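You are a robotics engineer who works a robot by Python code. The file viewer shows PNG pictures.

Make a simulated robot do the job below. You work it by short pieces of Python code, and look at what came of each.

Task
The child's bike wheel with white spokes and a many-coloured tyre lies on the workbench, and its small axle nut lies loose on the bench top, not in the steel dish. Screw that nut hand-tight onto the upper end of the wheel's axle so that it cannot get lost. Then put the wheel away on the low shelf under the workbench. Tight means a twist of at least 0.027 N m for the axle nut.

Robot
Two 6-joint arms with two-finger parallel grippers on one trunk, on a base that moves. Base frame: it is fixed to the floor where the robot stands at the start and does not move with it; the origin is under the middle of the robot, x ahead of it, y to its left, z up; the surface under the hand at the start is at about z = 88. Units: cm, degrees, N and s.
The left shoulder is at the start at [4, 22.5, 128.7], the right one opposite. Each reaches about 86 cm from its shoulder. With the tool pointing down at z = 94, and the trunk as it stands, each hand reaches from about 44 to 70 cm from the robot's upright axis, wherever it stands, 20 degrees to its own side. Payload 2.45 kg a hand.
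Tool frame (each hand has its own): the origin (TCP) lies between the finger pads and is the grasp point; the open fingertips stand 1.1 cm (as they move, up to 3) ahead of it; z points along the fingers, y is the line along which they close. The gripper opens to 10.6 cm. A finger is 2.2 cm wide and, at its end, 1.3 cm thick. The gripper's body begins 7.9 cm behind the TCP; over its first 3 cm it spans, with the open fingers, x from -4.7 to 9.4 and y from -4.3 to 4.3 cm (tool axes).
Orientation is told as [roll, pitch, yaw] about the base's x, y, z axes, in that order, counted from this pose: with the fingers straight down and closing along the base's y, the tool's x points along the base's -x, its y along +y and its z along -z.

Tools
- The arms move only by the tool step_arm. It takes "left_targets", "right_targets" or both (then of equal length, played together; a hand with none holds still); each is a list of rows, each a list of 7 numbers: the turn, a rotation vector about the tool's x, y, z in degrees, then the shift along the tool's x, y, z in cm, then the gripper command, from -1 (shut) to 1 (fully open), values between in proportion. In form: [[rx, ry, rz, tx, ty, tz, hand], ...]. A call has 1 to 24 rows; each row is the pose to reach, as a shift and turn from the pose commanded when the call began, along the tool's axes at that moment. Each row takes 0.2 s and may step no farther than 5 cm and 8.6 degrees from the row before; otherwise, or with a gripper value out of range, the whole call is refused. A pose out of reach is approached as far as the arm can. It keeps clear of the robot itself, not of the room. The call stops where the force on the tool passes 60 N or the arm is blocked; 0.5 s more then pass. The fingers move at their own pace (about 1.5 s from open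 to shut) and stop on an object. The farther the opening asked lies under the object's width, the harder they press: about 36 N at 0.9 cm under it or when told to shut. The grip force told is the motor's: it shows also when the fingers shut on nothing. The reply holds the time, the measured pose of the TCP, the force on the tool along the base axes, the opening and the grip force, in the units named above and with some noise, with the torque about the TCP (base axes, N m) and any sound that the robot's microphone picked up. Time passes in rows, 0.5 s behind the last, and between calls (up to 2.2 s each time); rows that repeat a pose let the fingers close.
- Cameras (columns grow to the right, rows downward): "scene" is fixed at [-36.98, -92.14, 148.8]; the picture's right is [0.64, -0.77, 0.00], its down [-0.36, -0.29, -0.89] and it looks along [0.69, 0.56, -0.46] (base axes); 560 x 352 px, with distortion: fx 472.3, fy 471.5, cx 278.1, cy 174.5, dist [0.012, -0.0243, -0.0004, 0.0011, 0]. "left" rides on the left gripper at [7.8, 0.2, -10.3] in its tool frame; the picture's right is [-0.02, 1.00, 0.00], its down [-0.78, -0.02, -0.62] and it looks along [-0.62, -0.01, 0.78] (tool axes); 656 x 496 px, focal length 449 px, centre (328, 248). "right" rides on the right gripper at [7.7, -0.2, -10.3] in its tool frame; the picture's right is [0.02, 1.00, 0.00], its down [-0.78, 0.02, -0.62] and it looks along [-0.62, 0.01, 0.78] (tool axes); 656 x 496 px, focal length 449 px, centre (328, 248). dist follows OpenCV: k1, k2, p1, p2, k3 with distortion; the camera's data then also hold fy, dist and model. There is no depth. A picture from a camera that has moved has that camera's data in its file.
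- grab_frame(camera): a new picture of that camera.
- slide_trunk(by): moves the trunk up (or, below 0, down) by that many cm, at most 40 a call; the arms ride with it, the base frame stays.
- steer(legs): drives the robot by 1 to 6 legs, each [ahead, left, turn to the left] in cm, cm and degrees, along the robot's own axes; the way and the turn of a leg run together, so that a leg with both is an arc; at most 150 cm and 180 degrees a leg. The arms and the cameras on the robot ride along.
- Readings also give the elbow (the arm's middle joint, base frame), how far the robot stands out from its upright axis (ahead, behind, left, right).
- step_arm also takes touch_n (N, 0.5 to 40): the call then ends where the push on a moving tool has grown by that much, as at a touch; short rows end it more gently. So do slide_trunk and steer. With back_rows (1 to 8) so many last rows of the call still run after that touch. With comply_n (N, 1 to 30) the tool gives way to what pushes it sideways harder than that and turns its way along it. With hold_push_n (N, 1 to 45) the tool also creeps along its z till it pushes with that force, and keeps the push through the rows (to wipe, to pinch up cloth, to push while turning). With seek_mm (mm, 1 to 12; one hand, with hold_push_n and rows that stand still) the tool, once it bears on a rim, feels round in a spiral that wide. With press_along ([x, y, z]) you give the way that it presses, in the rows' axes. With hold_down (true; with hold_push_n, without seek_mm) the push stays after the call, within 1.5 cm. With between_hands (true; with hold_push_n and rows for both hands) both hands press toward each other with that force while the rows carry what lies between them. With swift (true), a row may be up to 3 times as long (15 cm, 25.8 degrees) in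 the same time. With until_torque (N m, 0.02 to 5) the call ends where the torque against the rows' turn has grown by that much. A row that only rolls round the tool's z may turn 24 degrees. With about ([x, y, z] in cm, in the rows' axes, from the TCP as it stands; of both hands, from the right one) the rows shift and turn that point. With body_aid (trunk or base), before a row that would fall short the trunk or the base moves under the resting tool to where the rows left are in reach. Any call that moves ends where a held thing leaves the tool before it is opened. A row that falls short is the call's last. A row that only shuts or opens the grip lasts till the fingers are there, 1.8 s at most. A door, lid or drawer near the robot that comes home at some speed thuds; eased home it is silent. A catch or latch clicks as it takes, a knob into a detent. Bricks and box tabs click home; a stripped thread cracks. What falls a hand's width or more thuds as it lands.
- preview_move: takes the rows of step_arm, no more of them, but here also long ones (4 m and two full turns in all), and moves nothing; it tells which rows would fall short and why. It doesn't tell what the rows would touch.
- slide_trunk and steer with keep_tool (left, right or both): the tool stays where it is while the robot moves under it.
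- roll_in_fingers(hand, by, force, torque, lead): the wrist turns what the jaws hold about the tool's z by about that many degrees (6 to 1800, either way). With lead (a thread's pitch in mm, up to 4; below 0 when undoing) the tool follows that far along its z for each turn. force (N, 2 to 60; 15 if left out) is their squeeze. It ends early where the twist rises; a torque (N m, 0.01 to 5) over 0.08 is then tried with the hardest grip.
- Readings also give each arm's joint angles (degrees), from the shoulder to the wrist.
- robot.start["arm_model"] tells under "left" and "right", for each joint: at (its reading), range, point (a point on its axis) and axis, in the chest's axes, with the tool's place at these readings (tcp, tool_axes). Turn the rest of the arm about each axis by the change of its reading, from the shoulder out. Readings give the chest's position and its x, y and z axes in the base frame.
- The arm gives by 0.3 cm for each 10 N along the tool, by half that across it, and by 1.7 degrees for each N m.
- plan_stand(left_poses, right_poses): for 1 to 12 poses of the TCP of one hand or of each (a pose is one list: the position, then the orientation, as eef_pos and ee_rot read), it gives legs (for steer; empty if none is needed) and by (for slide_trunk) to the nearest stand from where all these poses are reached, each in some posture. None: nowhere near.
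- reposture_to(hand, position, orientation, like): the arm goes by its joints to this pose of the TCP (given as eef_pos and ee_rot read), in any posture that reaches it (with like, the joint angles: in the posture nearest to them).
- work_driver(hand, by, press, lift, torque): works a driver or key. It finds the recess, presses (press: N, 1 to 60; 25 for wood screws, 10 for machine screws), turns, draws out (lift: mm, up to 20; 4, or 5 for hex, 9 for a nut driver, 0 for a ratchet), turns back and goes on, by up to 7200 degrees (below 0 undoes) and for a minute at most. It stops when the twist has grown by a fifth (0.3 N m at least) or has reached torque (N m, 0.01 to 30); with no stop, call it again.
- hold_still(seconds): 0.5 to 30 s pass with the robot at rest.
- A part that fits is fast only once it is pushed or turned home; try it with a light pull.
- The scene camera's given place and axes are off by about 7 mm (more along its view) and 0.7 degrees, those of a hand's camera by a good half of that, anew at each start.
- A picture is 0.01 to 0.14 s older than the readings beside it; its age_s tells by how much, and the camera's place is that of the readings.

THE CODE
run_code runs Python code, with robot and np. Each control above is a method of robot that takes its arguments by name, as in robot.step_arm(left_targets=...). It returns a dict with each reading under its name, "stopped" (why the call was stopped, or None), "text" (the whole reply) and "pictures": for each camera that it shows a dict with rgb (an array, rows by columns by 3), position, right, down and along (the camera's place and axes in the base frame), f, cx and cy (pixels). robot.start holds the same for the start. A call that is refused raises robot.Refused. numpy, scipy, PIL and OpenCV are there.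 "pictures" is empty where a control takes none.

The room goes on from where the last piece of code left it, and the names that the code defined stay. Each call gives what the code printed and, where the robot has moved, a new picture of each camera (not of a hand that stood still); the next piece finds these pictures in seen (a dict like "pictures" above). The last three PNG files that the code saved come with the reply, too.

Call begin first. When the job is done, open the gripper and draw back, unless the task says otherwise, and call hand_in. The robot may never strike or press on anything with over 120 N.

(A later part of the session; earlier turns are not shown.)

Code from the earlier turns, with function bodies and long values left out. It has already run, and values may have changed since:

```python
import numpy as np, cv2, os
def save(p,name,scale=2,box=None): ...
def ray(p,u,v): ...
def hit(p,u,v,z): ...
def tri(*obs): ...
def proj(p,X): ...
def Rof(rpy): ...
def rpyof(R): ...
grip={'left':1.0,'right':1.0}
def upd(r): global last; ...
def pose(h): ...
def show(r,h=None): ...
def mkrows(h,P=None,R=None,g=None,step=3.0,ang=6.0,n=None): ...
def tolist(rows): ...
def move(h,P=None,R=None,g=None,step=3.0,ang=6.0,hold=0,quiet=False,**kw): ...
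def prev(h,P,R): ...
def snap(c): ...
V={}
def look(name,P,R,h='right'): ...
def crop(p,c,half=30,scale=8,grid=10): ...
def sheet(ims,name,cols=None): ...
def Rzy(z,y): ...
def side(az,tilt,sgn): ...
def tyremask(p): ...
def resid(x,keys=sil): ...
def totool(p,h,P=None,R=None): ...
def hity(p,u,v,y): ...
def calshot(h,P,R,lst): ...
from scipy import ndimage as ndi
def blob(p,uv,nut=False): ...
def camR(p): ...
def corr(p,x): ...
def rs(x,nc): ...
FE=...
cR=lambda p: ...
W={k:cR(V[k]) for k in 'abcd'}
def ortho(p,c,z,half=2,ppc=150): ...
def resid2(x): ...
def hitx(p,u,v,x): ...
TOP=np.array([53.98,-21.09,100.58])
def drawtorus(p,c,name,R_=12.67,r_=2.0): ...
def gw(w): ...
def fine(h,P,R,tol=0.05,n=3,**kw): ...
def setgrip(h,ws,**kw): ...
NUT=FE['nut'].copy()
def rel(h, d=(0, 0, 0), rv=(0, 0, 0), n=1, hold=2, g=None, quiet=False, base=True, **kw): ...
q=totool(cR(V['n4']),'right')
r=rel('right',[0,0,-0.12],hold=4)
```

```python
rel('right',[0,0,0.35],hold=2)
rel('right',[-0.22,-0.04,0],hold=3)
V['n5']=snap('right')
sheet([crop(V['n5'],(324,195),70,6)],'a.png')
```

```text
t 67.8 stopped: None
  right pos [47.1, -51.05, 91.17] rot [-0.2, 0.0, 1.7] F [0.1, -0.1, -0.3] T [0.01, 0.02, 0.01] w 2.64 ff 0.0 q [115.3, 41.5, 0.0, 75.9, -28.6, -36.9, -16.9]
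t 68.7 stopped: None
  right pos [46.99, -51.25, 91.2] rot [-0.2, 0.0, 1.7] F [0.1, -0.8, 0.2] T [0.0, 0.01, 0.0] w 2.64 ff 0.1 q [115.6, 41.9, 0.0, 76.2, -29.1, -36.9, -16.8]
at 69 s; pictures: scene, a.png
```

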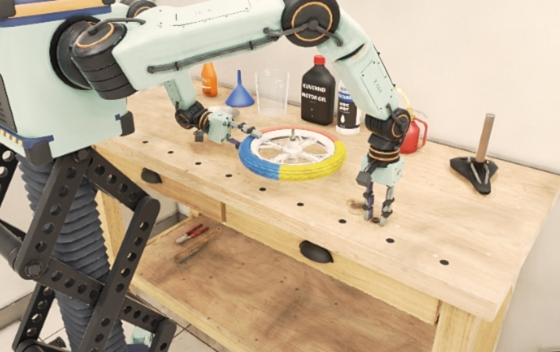

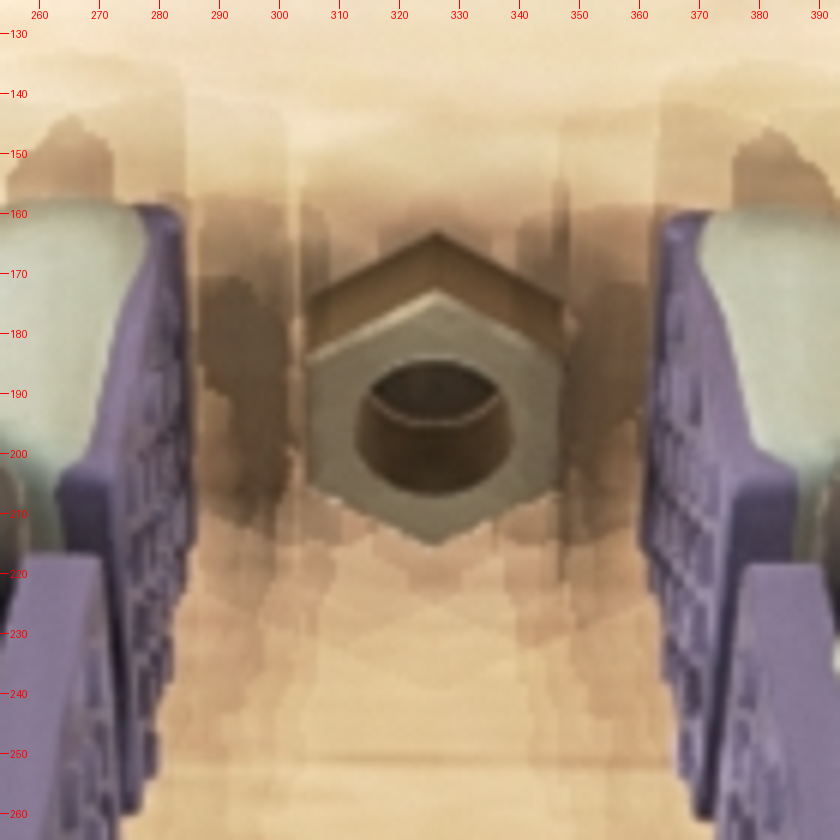

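```python
setgrip('right',[2.2,1.85,1.85,1.5,1.5,1.15,1.15,0.8,0.8,0.8])
V['n6']=snap('right')
rel('right',[0,0,3],n=5)
V['n7']=snap('right')
sheet([crop(V['n6'],(324,195),70,6),crop(V['n7'],(324,195),70,6)],'a.png')
```

```text
t 71.3 stopped: None
  right pos [47.0, -51.25, 91.2] rot [-0.2, 0.0, 1.7] F [-0.7, -0.2, -0.7] T [0.0, -0.03, 0.03] w 1.51 ff 20.8 q [115.6, 41.9, 0.0, 76.2, -29.1, -36.9, -16.8]
t 72.8 stopped: None
  right pos [46.86, -51.39, 94.24] rot [-0.2, 0.0, 1.7] F [-0.5, -0.1, -0.4] T [0.0, 0.01, -0.03] w 1.51 ff 20.7 q [121.5, 43.9, 0.0, 79.0, -34.6, -40.1, -13.3]
at 73 s; pictures: scene, right, a.png
```

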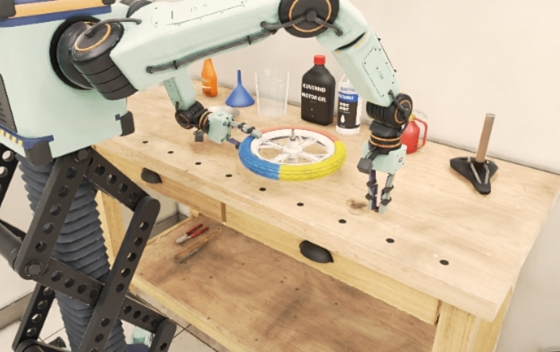

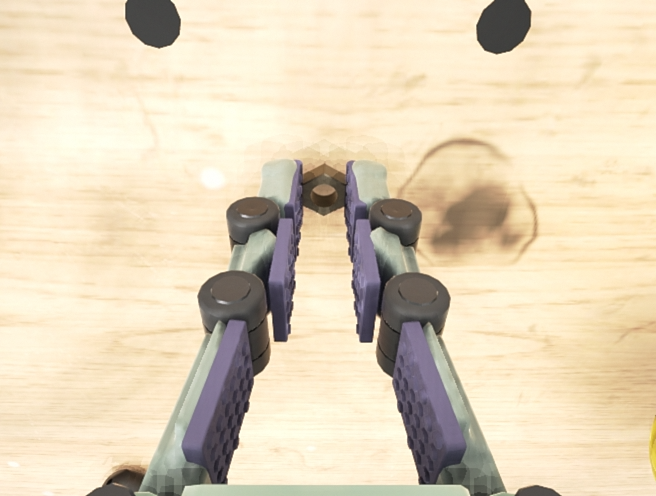

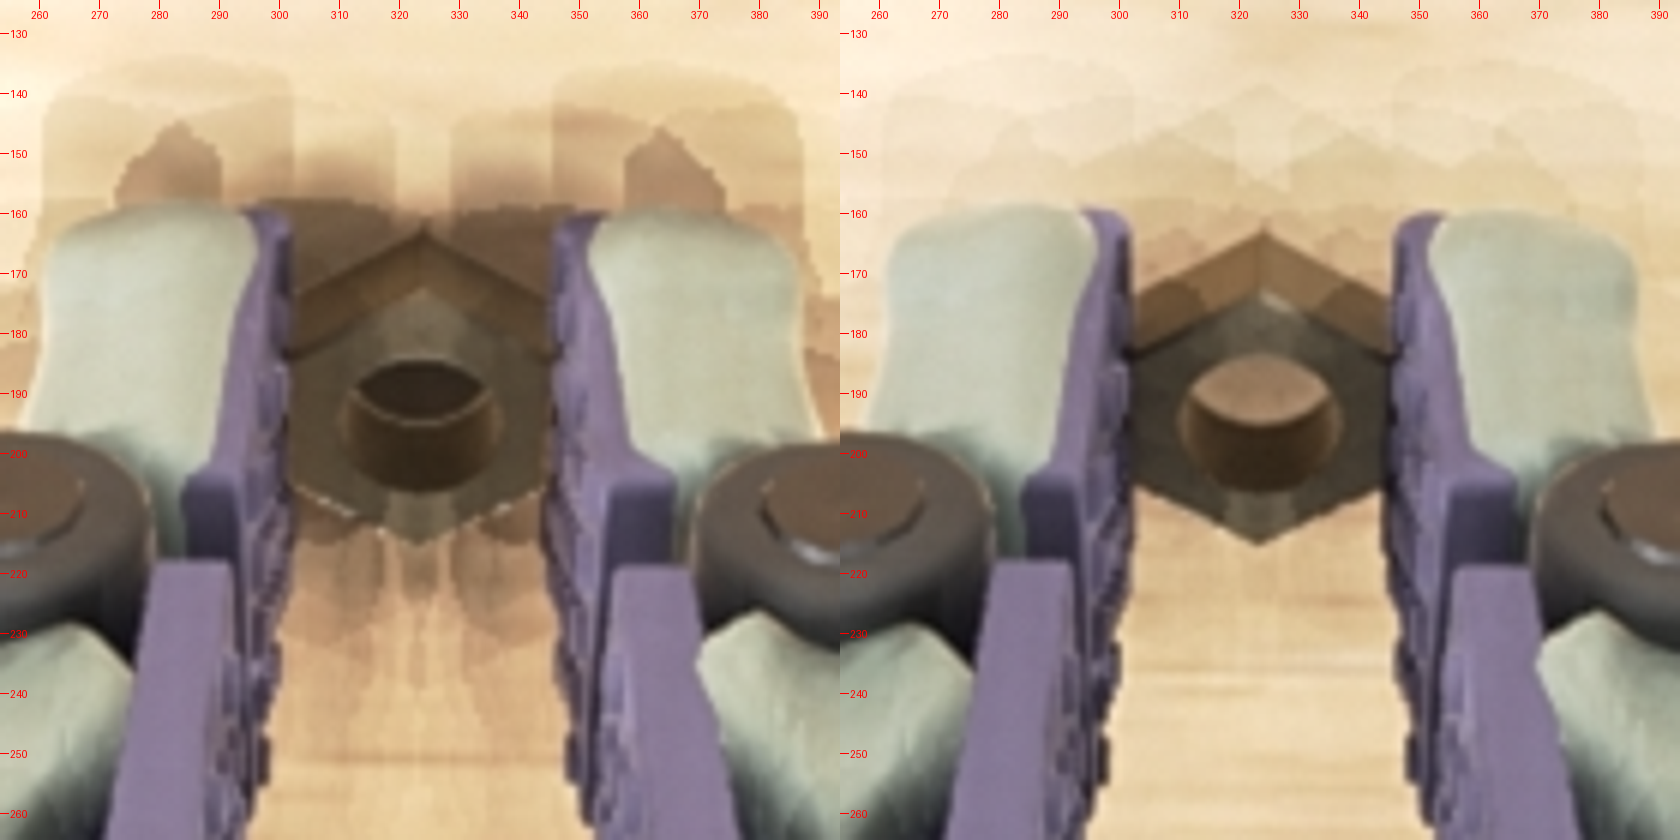

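```python
move('right',[47,-50,109],[0,0,0],step=2.5)
look('e',[49.5,-26,108.5],[0,0,0]);look('f',[49.5,-16.5,108.5],[0,0,0])
move('right',[53.9,-21.1,107],[0,0,0],step=1.5,hold=2)
fine('right',np.array([53.9,-21.1,105.3]),[0,0,0])
V['g']=snap('right');V['l7']=snap('left')
save(V['e'],'a.png',2);save(V['f'],'b.png',2)
sheet([crop(V['g'],(324,180),70,6),crop(V['l7'],(160,100),70,6)],'c.png')
```

```text
t 74.6 stopped: None
  right pos [46.83, -50.12, 109.16] rot [-0.1, -0.2, -0.1] F [-0.2, -0.2, 0.9] T [0.01, 0.02, -0.02] w 1.51 ff 20.9 q [145.8, 46.9, 0.0, 85.9, -45.1, -58.4, -3.3]
t 77.1 stopped: None
  right pos [49.86, -25.98, 108.31] rot [0.1, 0.3, -0.1] F [-0.3, -0.1, -0.2] T [0.01, -0.01, 0.03] w 1.51 ff 21.4 q [140.3, 6.4, 0.0, 99.1, -7.3, -41.6, 1.5]
t 78.6 stopped: None
  right pos [49.25, -16.36, 108.61] rot [0.1, -0.1, 0.3] F [-0.3, -0.4, 0.2] T [0.01, -0.03, -0.02] w 1.51 ff 20.8 q [141.7, -11.9, 0.0, 100.1, 14.1, -41.7, -3.5]
t 80.0 stopped: None
  right pos [53.75, -21.06, 107.07] rot [0.0, -0.1, -0.2] F [-0.5, -0.2, 0.7] T [0.03, 0.0, 0.0] w 1.51 ff 20.8 q [133.8, -2.4, 0.0, 89.2, 2.5, -44.4, 0.1]
t 82.2 stopped: None
  right pos [53.87, -21.29, 105.35] rot [0.1, 0.3, 0.1] F [0.7, 0.3, -0.1] T [-0.04, 0.02, 0.01] w 1.51 ff 20.6 q [131.6, -2.0, 0.0, 88.7, 2.1, -43.1, -0.3]
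at 82 s; pictures: scene, right, a.png, b.png, c.png
```

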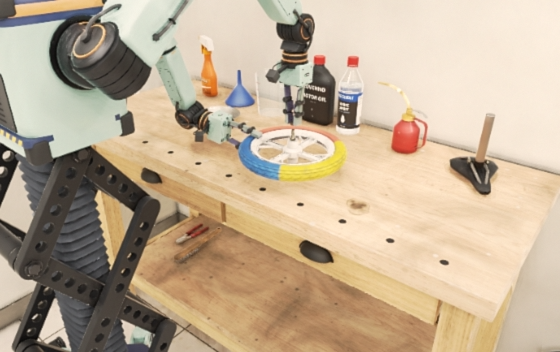

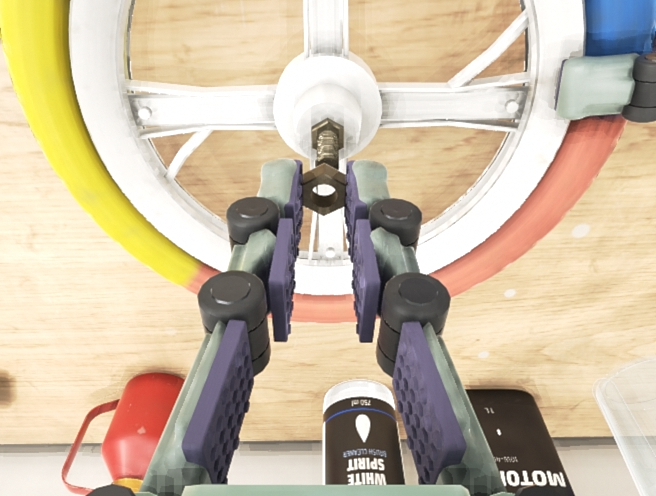

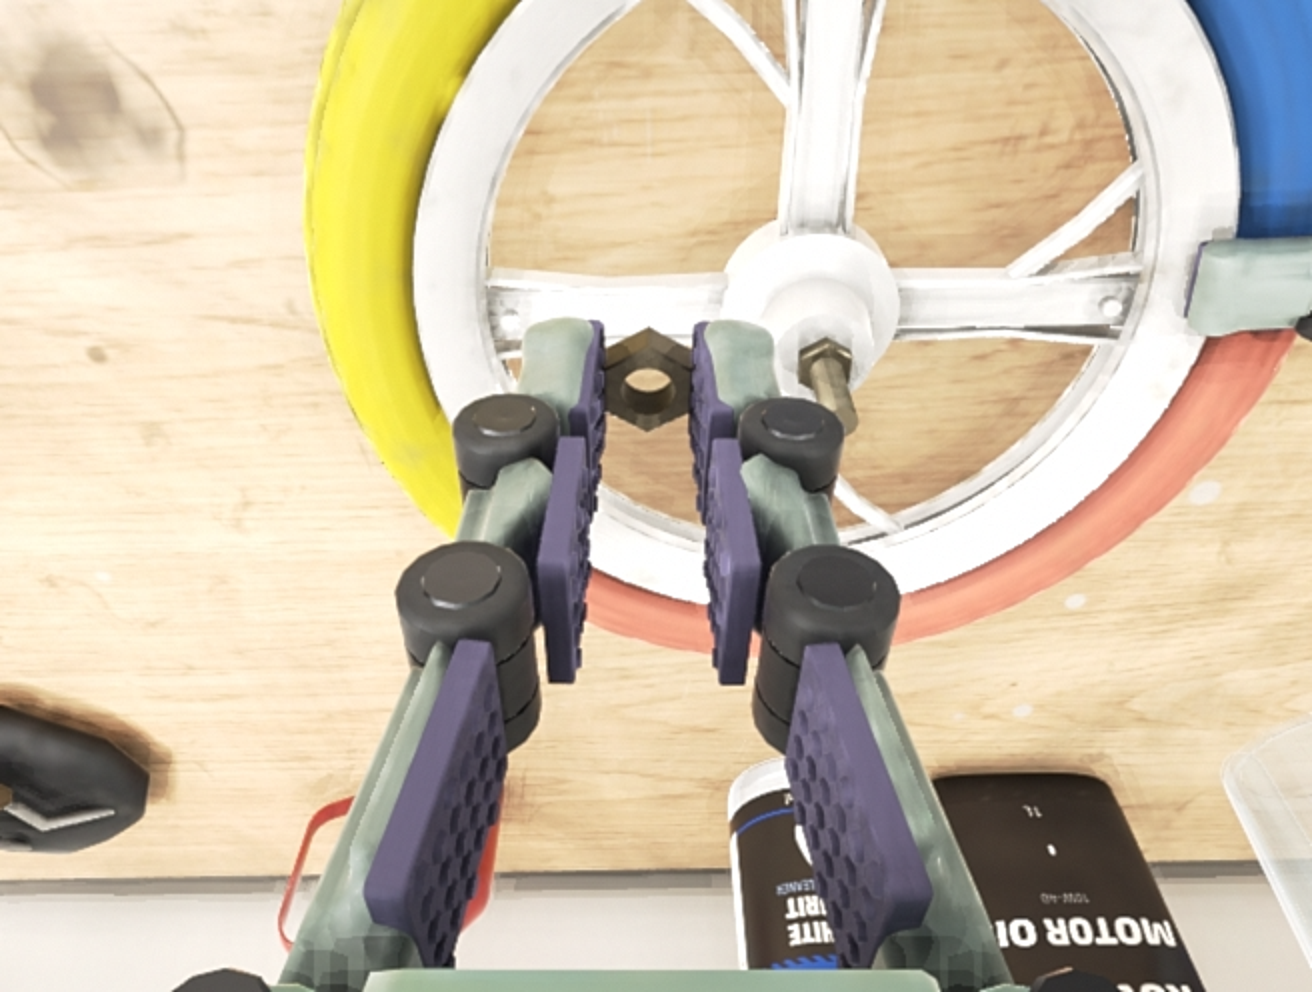

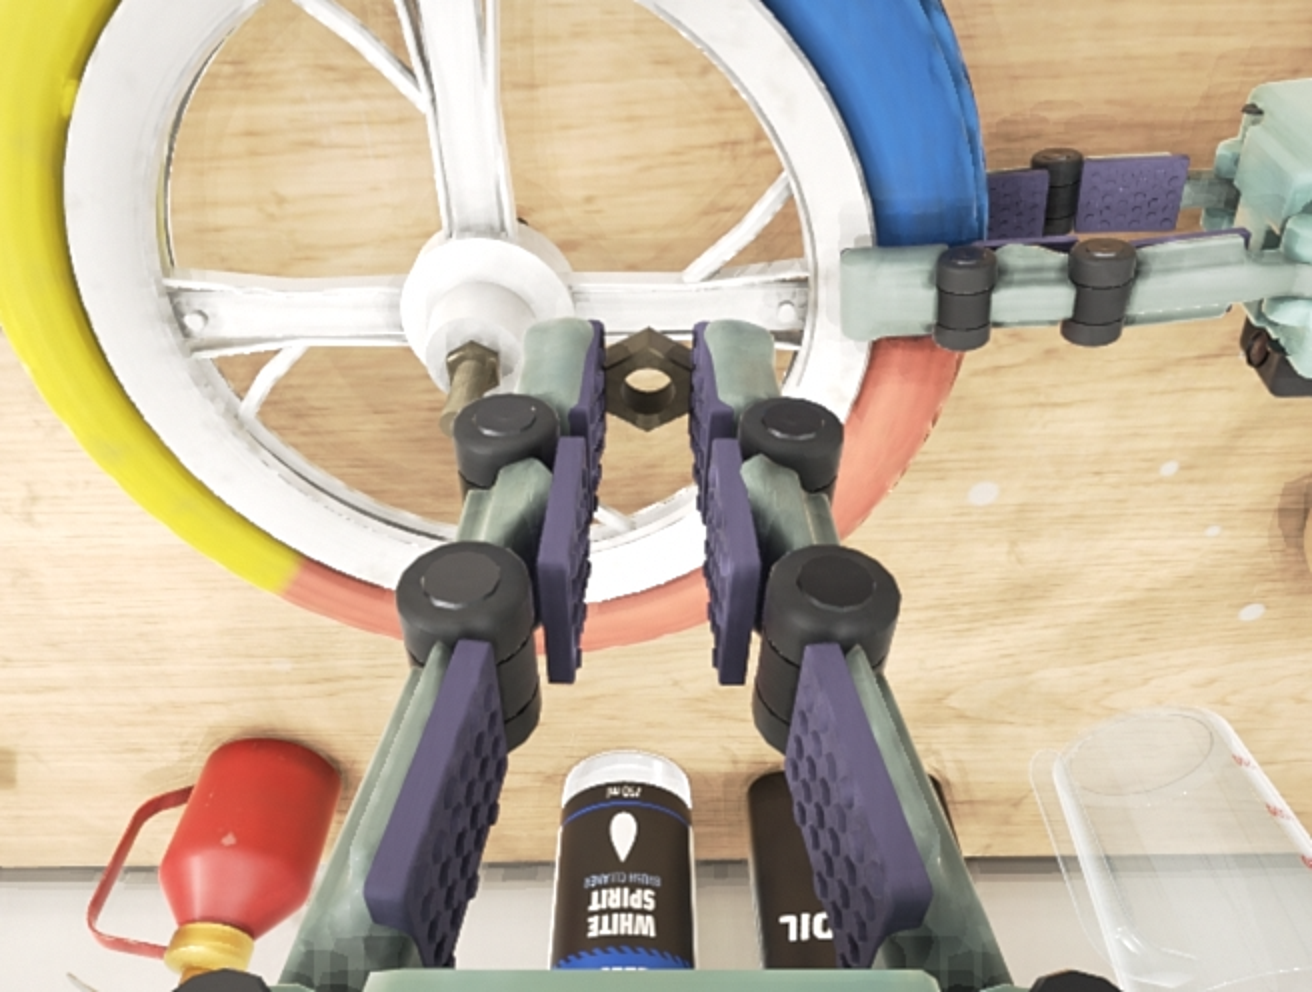

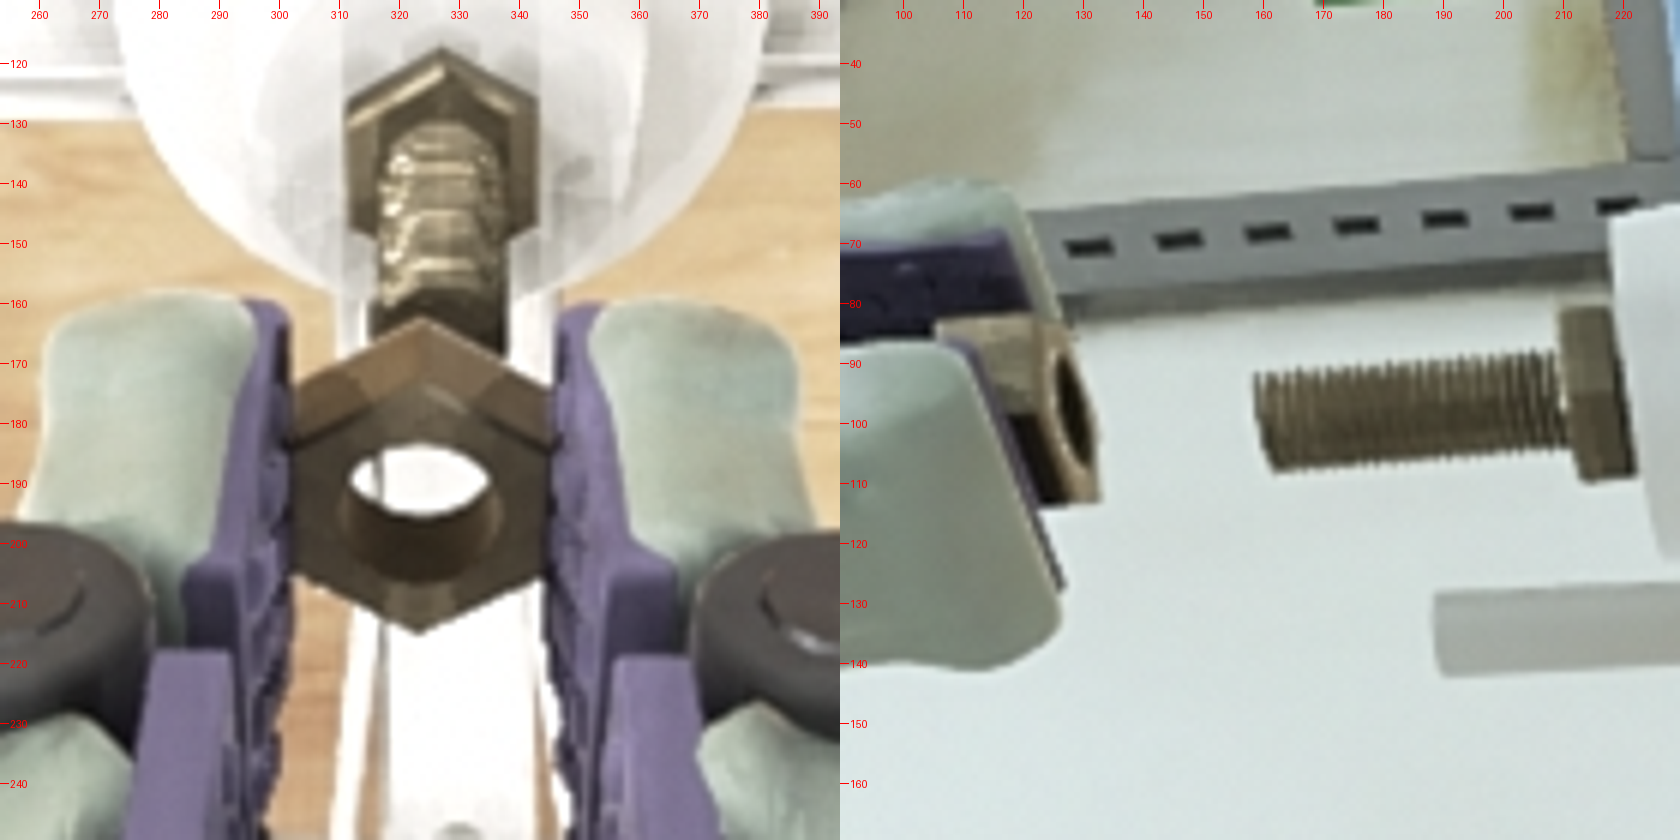

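```python
g=np.asarray(V['l7']['rgb']).astype(float).mean(2)
us=np.arange(161,208)
for off in (-8,-7,-4,0,4,7):
    prof=ndi.map_coordinates(g,[100-(us-160)*0.09+off,us],order=1);prof-=np.polyval(np.polyfit(us,prof,2),us)
    F=np.abs(np.fft.rfft(prof*np.hanning(len(prof)),1024));fr=np.fft.rfftfreq(1024);k=np.argmax(F*(fr>0.15));print(off,1/fr[k],F[k])
print('px per cm',np.linalg.norm(proj(V['l7'],TOP)-proj(V['l7'],TOP-[0,0,2]))/2)
for k in 'efg': W[k]=cR(V[k])
print('rl',tri((W['e'],255,160),(W['f'],97.5,160),(W['g'],144,113.5)))
print('rr',tri((W['e'],555,153),(W['f'],393,155),(W['g'],511.5,107.5)))
print('ln',tri((W['e'],412.5,184),(W['f'],236.5,186),(W['g'],326.8,138.5)))
rel('right',[0.25,0.12,-1.0],n=2,hold=3)
def both(tag,name='a.png'):
    V['r'+tag]=snap('right');V['l'+tag]=snap('left')
    sheet([crop(V['r'+tag],(324,175),55,8),crop(V['l'+tag],(170,100),55,8)],name)
both('8')
```

```text
-8 2.4380952380952383 227.8853570305965
-7 2.449760765550239 254.1408860492486
-4 2.4556354916067145 68.80515474697891
0 5.389473684210526 34.96161795224774
4 2.5536159600997506 22.288725073782214
7 2.0 37.74965440210724
px per cm 20.154671428948934
rl (array([ 54.1 , -29.86,  95.1 ]), [0.06, 0.1, 0.13])
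rr (array([ 53.45, -12.21,  94.91]), [0.06, 0.11, 0.14])
ln (array([ 53.75, -21.12,  98.26]), [0.07, 0.06, 0.11])
t 83.3 stopped: None
  right pos [54.05, -21.21, 104.44] rot [0.1, 0.3, 0.1] F [0.7, 0.3, 0.5] T [-0.02, 0.01, -0.05] w 1.51 ff 20.9 q [130.1, -1.9, 0.0, 87.8, 2.0, -42.6, -0.2]
at 83 s; pictures: scene, right, a.png
```

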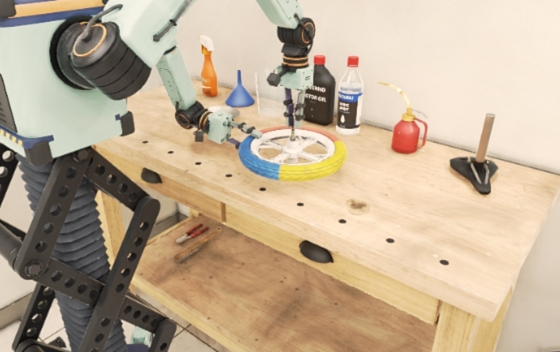

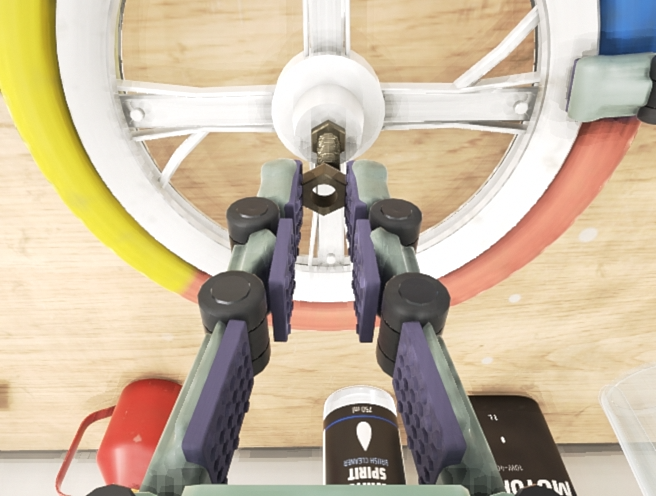

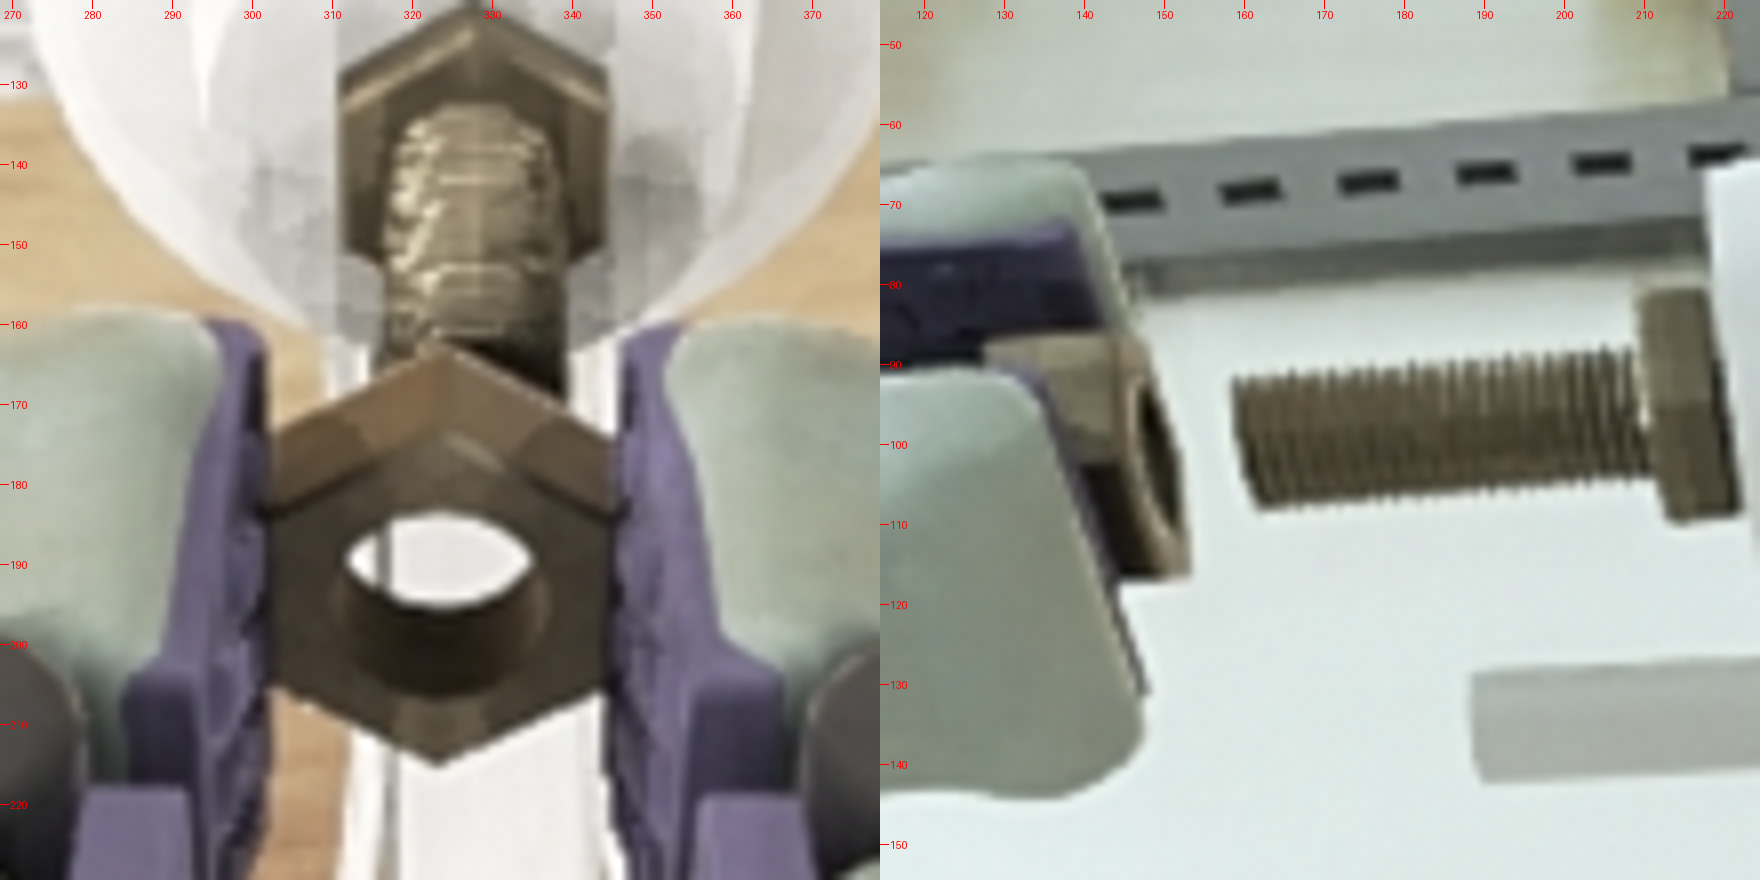

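```python
rel('right',[-0.05,0.15,-0.2],n=1,hold=3)
both('9')
```

```text
t 84.2 stopped: None
  right pos [53.86, -21.05, 104.15] rot [0.1, 0.3, 0.1] F [0.3, 0.2, -0.2] T [0.03, -0.01, 0.01] w 1.51 ff 21.1 q [129.9, -2.1, 0.0, 88.0, 2.2, -42.3, -0.2]
at 84 s; pictures: scene, a.png
```

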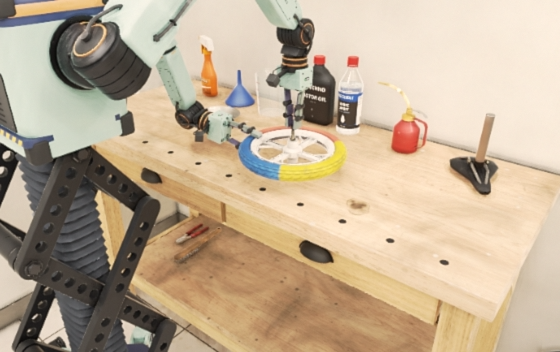

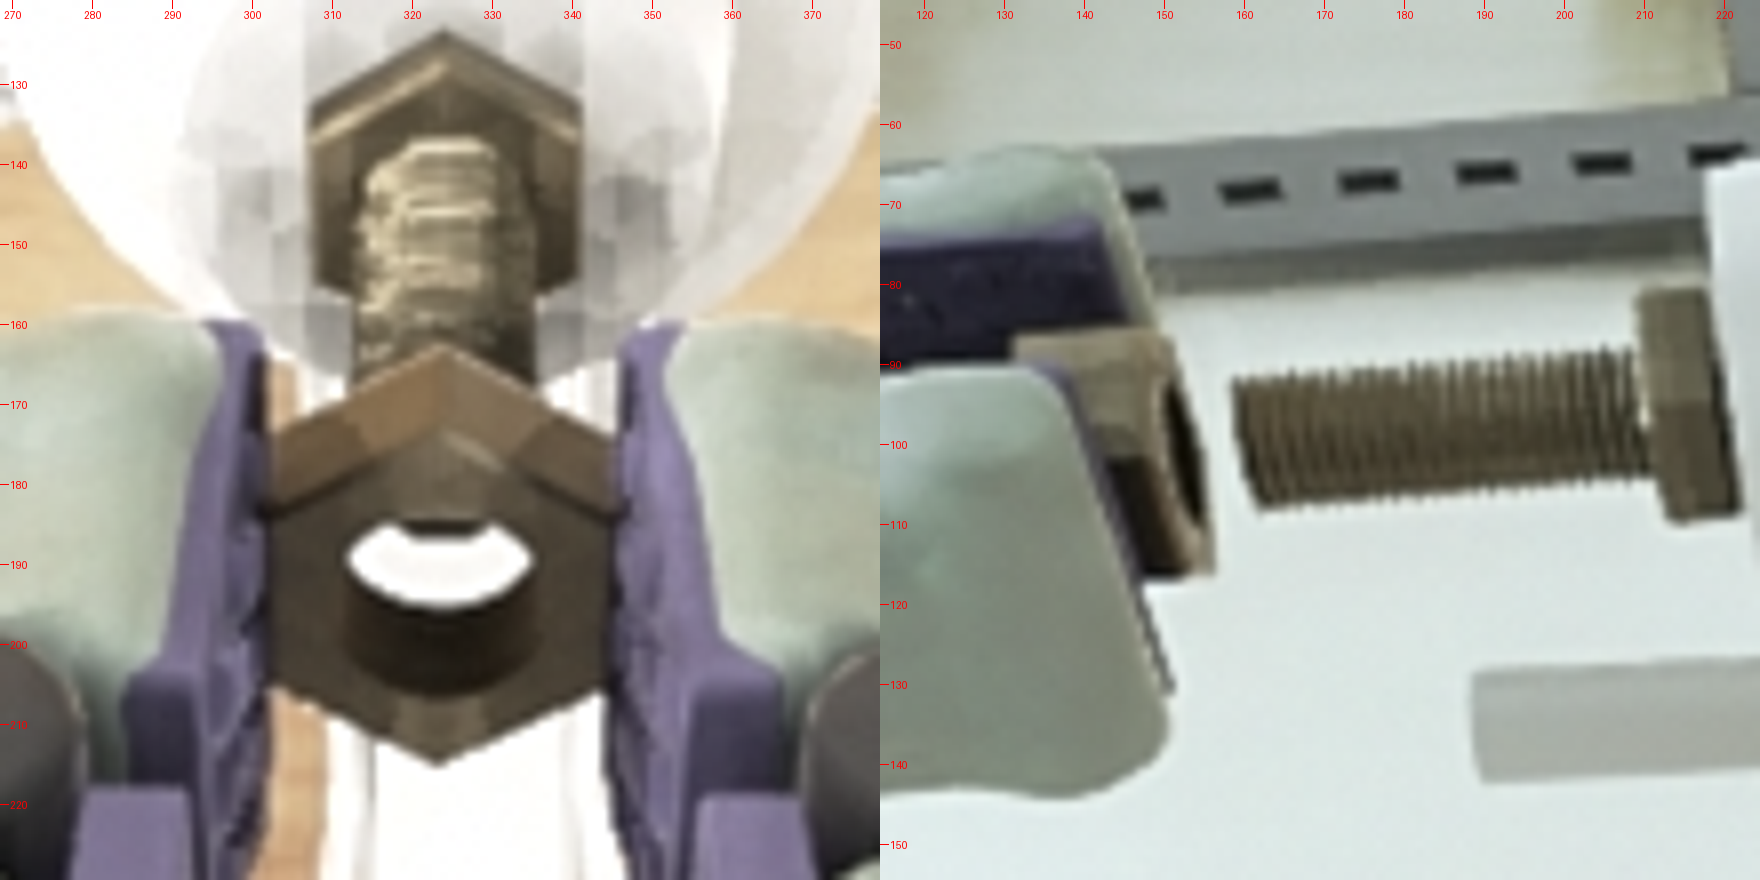

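```python
r=rel('right',[0,0,-0.7],n=14,hold=0,touch_n=2.5)
r=upd(robot.hold_still(seconds=0.6));show(r);print(r['right_mean force'],r['left_mean force'])
both('10')
```

```text
t 87.2 stopped: stopped in row 12 (right hand): the force on the tool changed by as much as was asked; the commanded pose now lies on the row's line, as far along as the tool got
  right pos [54.1, -21.06, 103.74] rot [0.1, 0.3, 0.1] F [-0.2, -0.3, 0.7] T [0.05, 0.0, 0.0] w 1.51 ff 20.7 q [129.4, -2.2, 0.0, 87.7, 2.3, -42.0, -0.2]
t 87.8 stopped: None
  left pos [51.52, -7.74, 94.57] rot [-80.2, -0.3, 10.0] F [0.0, 0.3, 0.3] T [0.0, 0.02, 0.04] w 3.93 ff 34.2 q [92.9, -12.2, 0.0, 75.6, 108.7, -74.7, -73.5]
  right pos [54.1, -21.05, 103.74] rot [0.1, 0.3, 0.1] F [0.1, -0.5, 0.1] T [0.01, 0.02, 0.0] w 1.51 ff 20.8 q [129.4, -2.2, 0.0, 87.7, 2.3, -41.9, -0.2]
[0.07, -0.19, 0.76] [0.22, 0.04, 0.23]
at 88 s; pictures: scene, right, a.png
```

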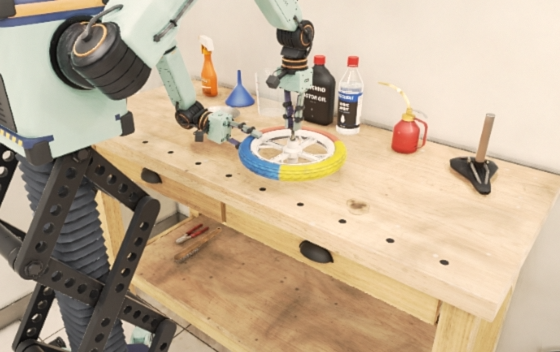

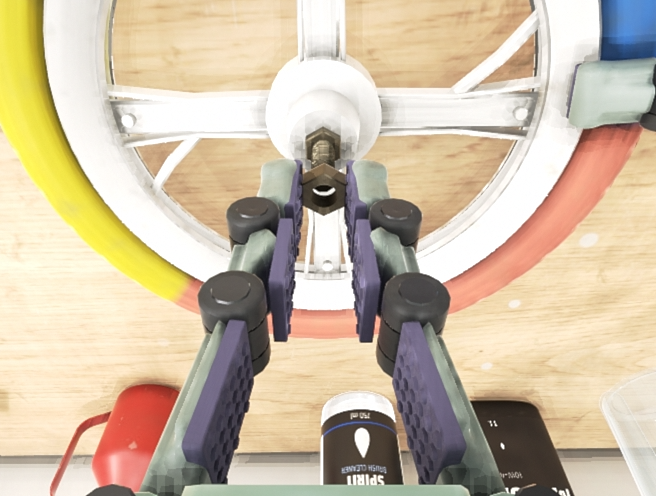

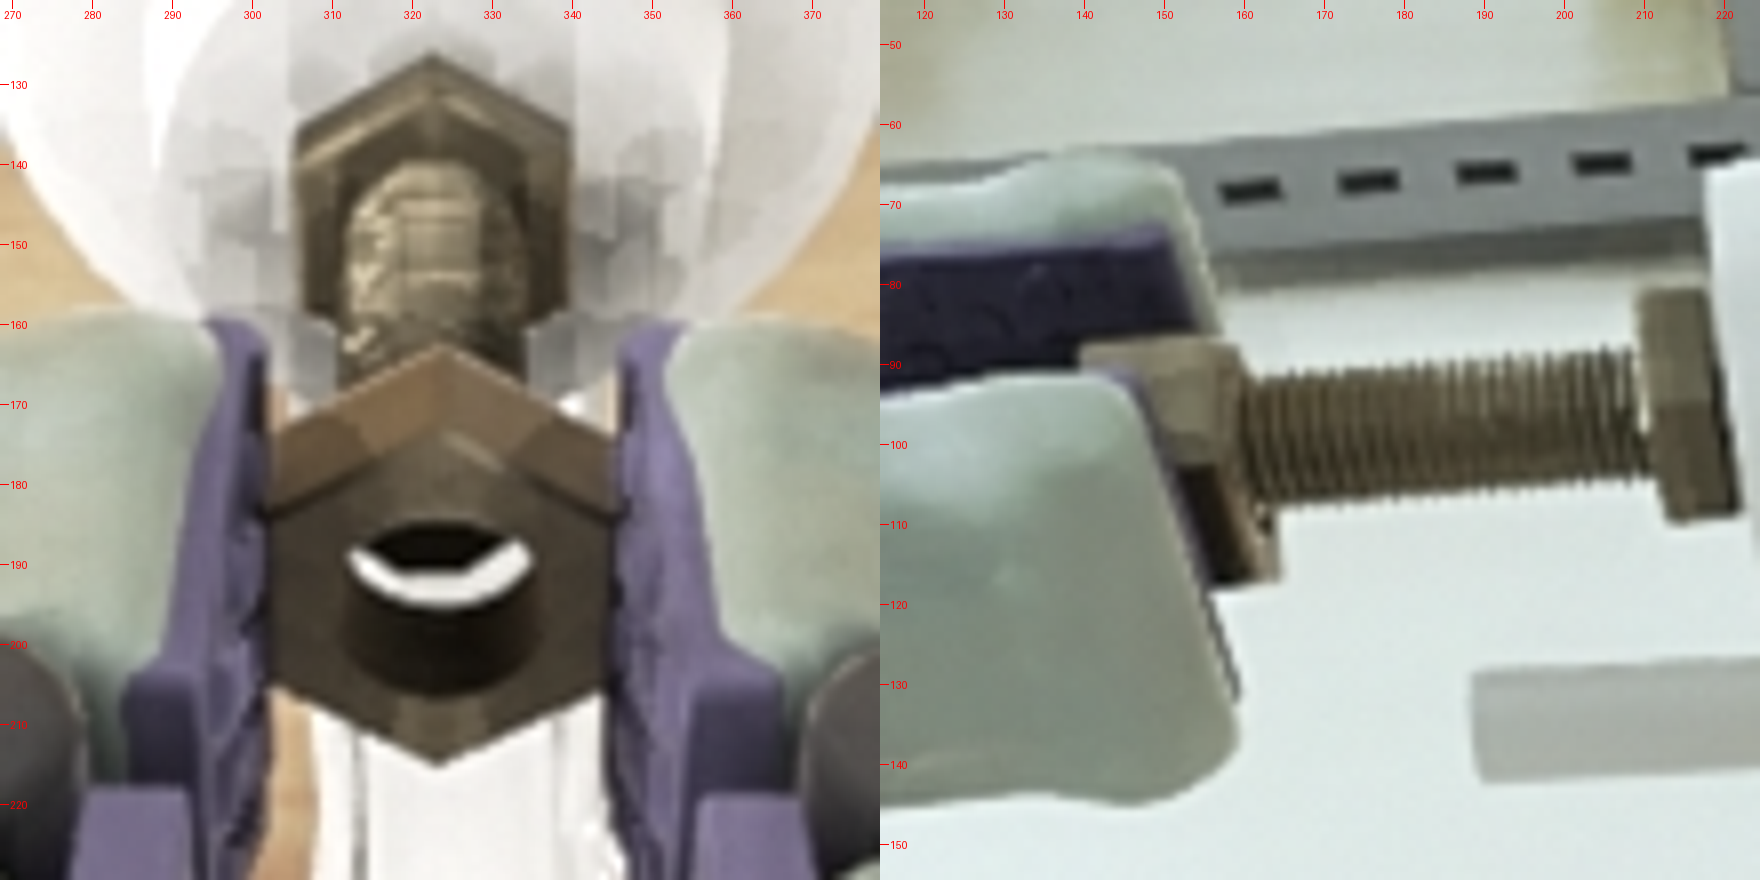

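```python
r=rel('right',[-0.1,-0.05,0],n=1,hold=4);print(r['right_mean force'])
both('11')
```

```text
t 88.8 stopped: None
  right pos [53.9, -21.22, 103.94] rot [0.1, 0.3, 0.1] F [-0.4, -0.4, 0.1] T [0.0, 0.02, -0.01] w 1.51 ff 21.4 q [129.5, -2.1, 0.0, 88.1, 2.2, -41.7, -0.2]
[0.24, -0.03, -0.09]
at 89 s; pictures: scene, a.png
```

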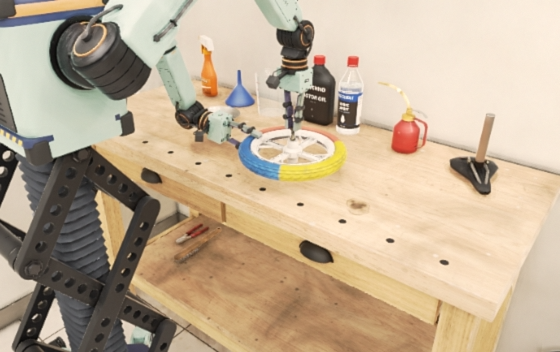

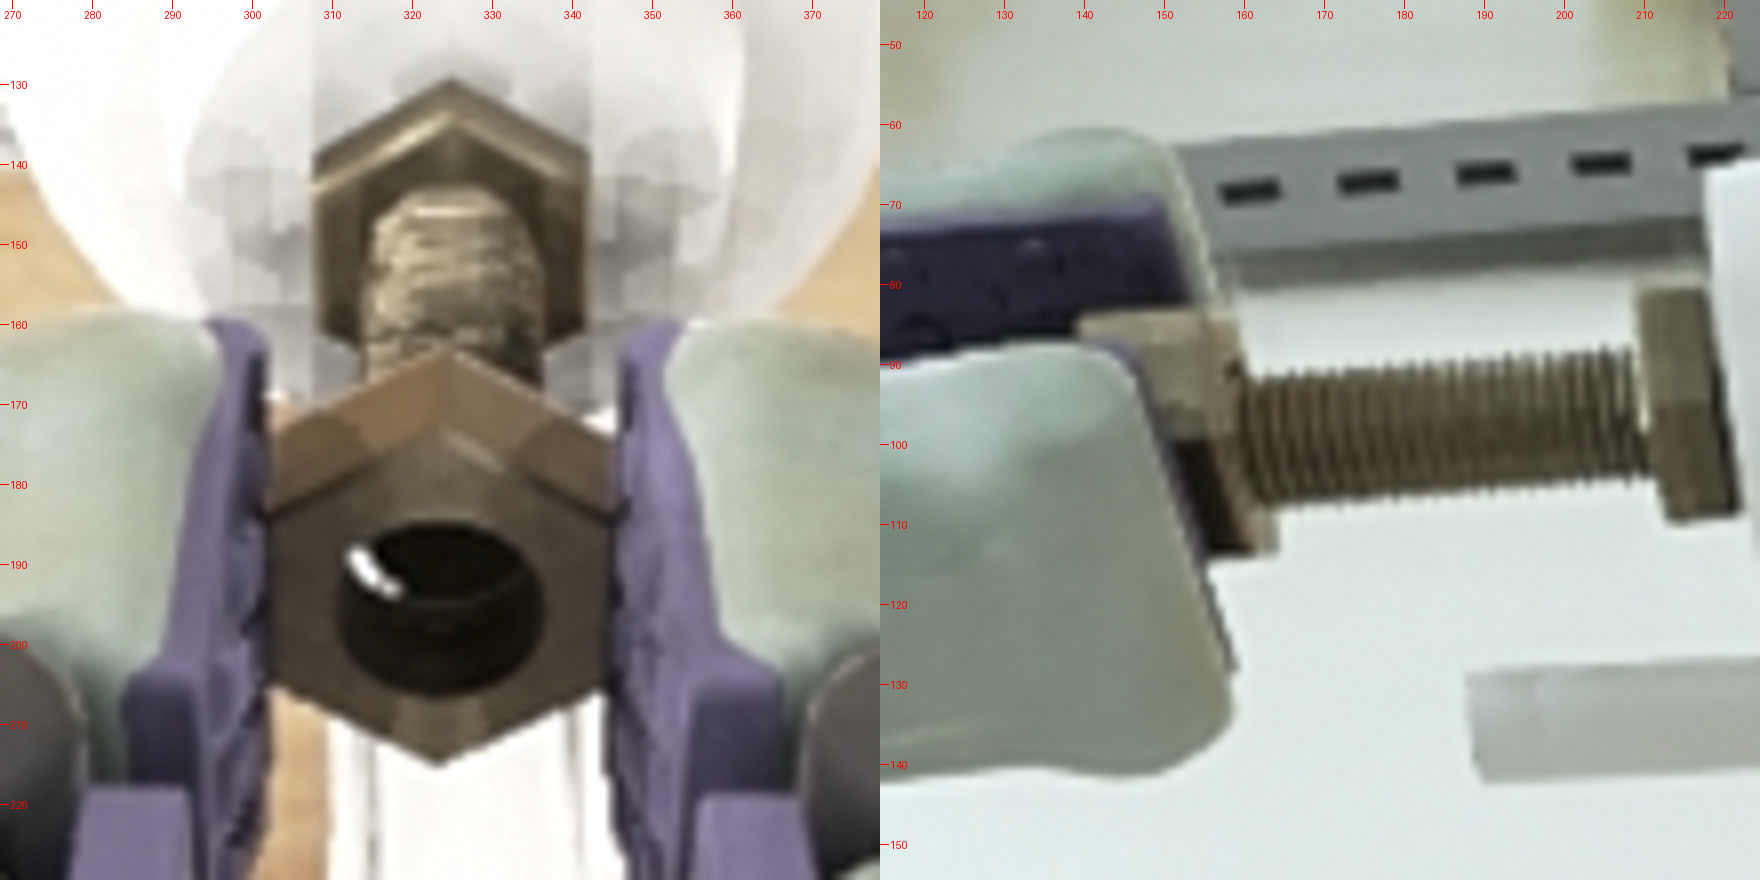

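```python
r=rel('right',[0.0,0.02,-0.1],n=2,hold=4);print(r['right_mean force'])
both('12')
```

```text
t 90.1 stopped: None
  right pos [53.95, -21.06, 103.79] rot [0.1, 0.3, 0.1] F [-0.7, 0.6, -0.1] T [0.02, 0.01, -0.02] w 1.51 ff 20.9 q [129.4, -2.1, 0.0, 88.1, 2.2, -41.6, -0.2]
[0.15, 0.47, 0.07]
at 90 s; pictures: scene, a.png
```

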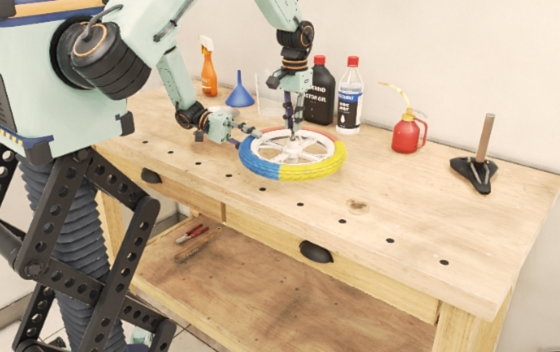

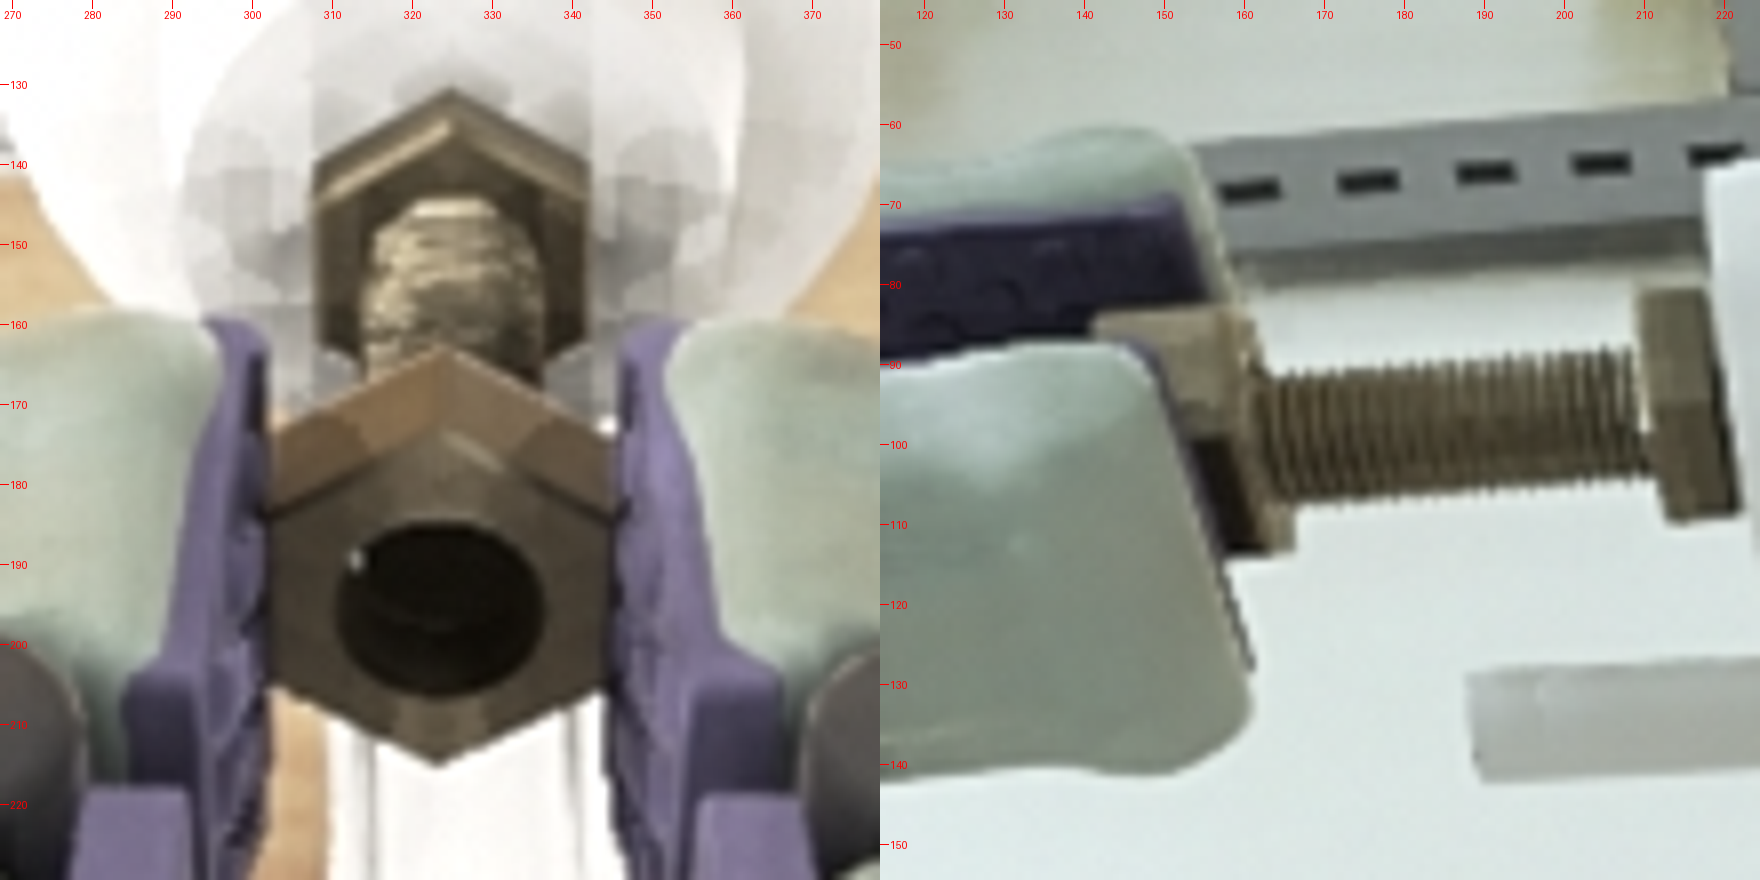

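```python
r=rel('right',[0.04,0.03,0],n=1,hold=9,hold_push_n=4);print(r['text'])
both('13')
```

```text
t 92.4 stopped: None
  right pos [53.91, -21.07, 102.34] rot [0.1, 0.2, 0.1] F [-0.7, 1.2, 5.4] T [0.01, 0.02, -0.03] w 1.53 ff 21.4 q [127.7, -2.1, 0.0, 87.7, 2.2, -40.3, -0.2]
time: 92.4
left_eef_pos: [51.49, -7.77, 94.58]
left_ee_rot: [-80.2, -0.3, 10.1]
left_wrist_force: [-0.1, -1.1, 0.8]
left_mean force: [0.09, -0.07, -0.01]
left_ft_torque: [0.04, 0.07, 0.05]
left_width: 3.93
left_finger_force: 34.6
left_joint angles: [92.9, -12.3, 0.0, 75.6, 108.8, -74.6, -73.4]
left_elbow: [35.66, 15.52, 127.31]
right_eef_pos: [53.91, -21.07, 102.34]
right_ee_rot: [0.1, 0.2, 0.1]
right_wrist_force: [-0.7, 1.2, 5.4]
right_mean force: [-0.22, 0.09, 0.27]
right_ft_torque: [0.01, 0.02, -0.03]
right_width: 1.53
right_finger_force: 21.4
right_joint angles: [127.7, -2.1, 0.0, 87.7, 2.2, -40.3, -0.2]
right_elbow: [31.54, -21.53, 146.5]
right joints allow a turn about the tool's z of: [170.0, -170.0]
trunk travel left (down, up): [-40.0, 10.6]
robot x, y, heading: [0.34, 0.22, -0.0]
stands out: [58.7, 33.1, 38.9, 39.1]
chest position: [-0.03, -0.02, 128.72]
chest axes: [[1.0, 0.0, 0.0006], [0.0, 1.0, 0.0], [-0.0006, 0.0, 1.0]]
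at 92 s; pictures: scene, right, a.png
```

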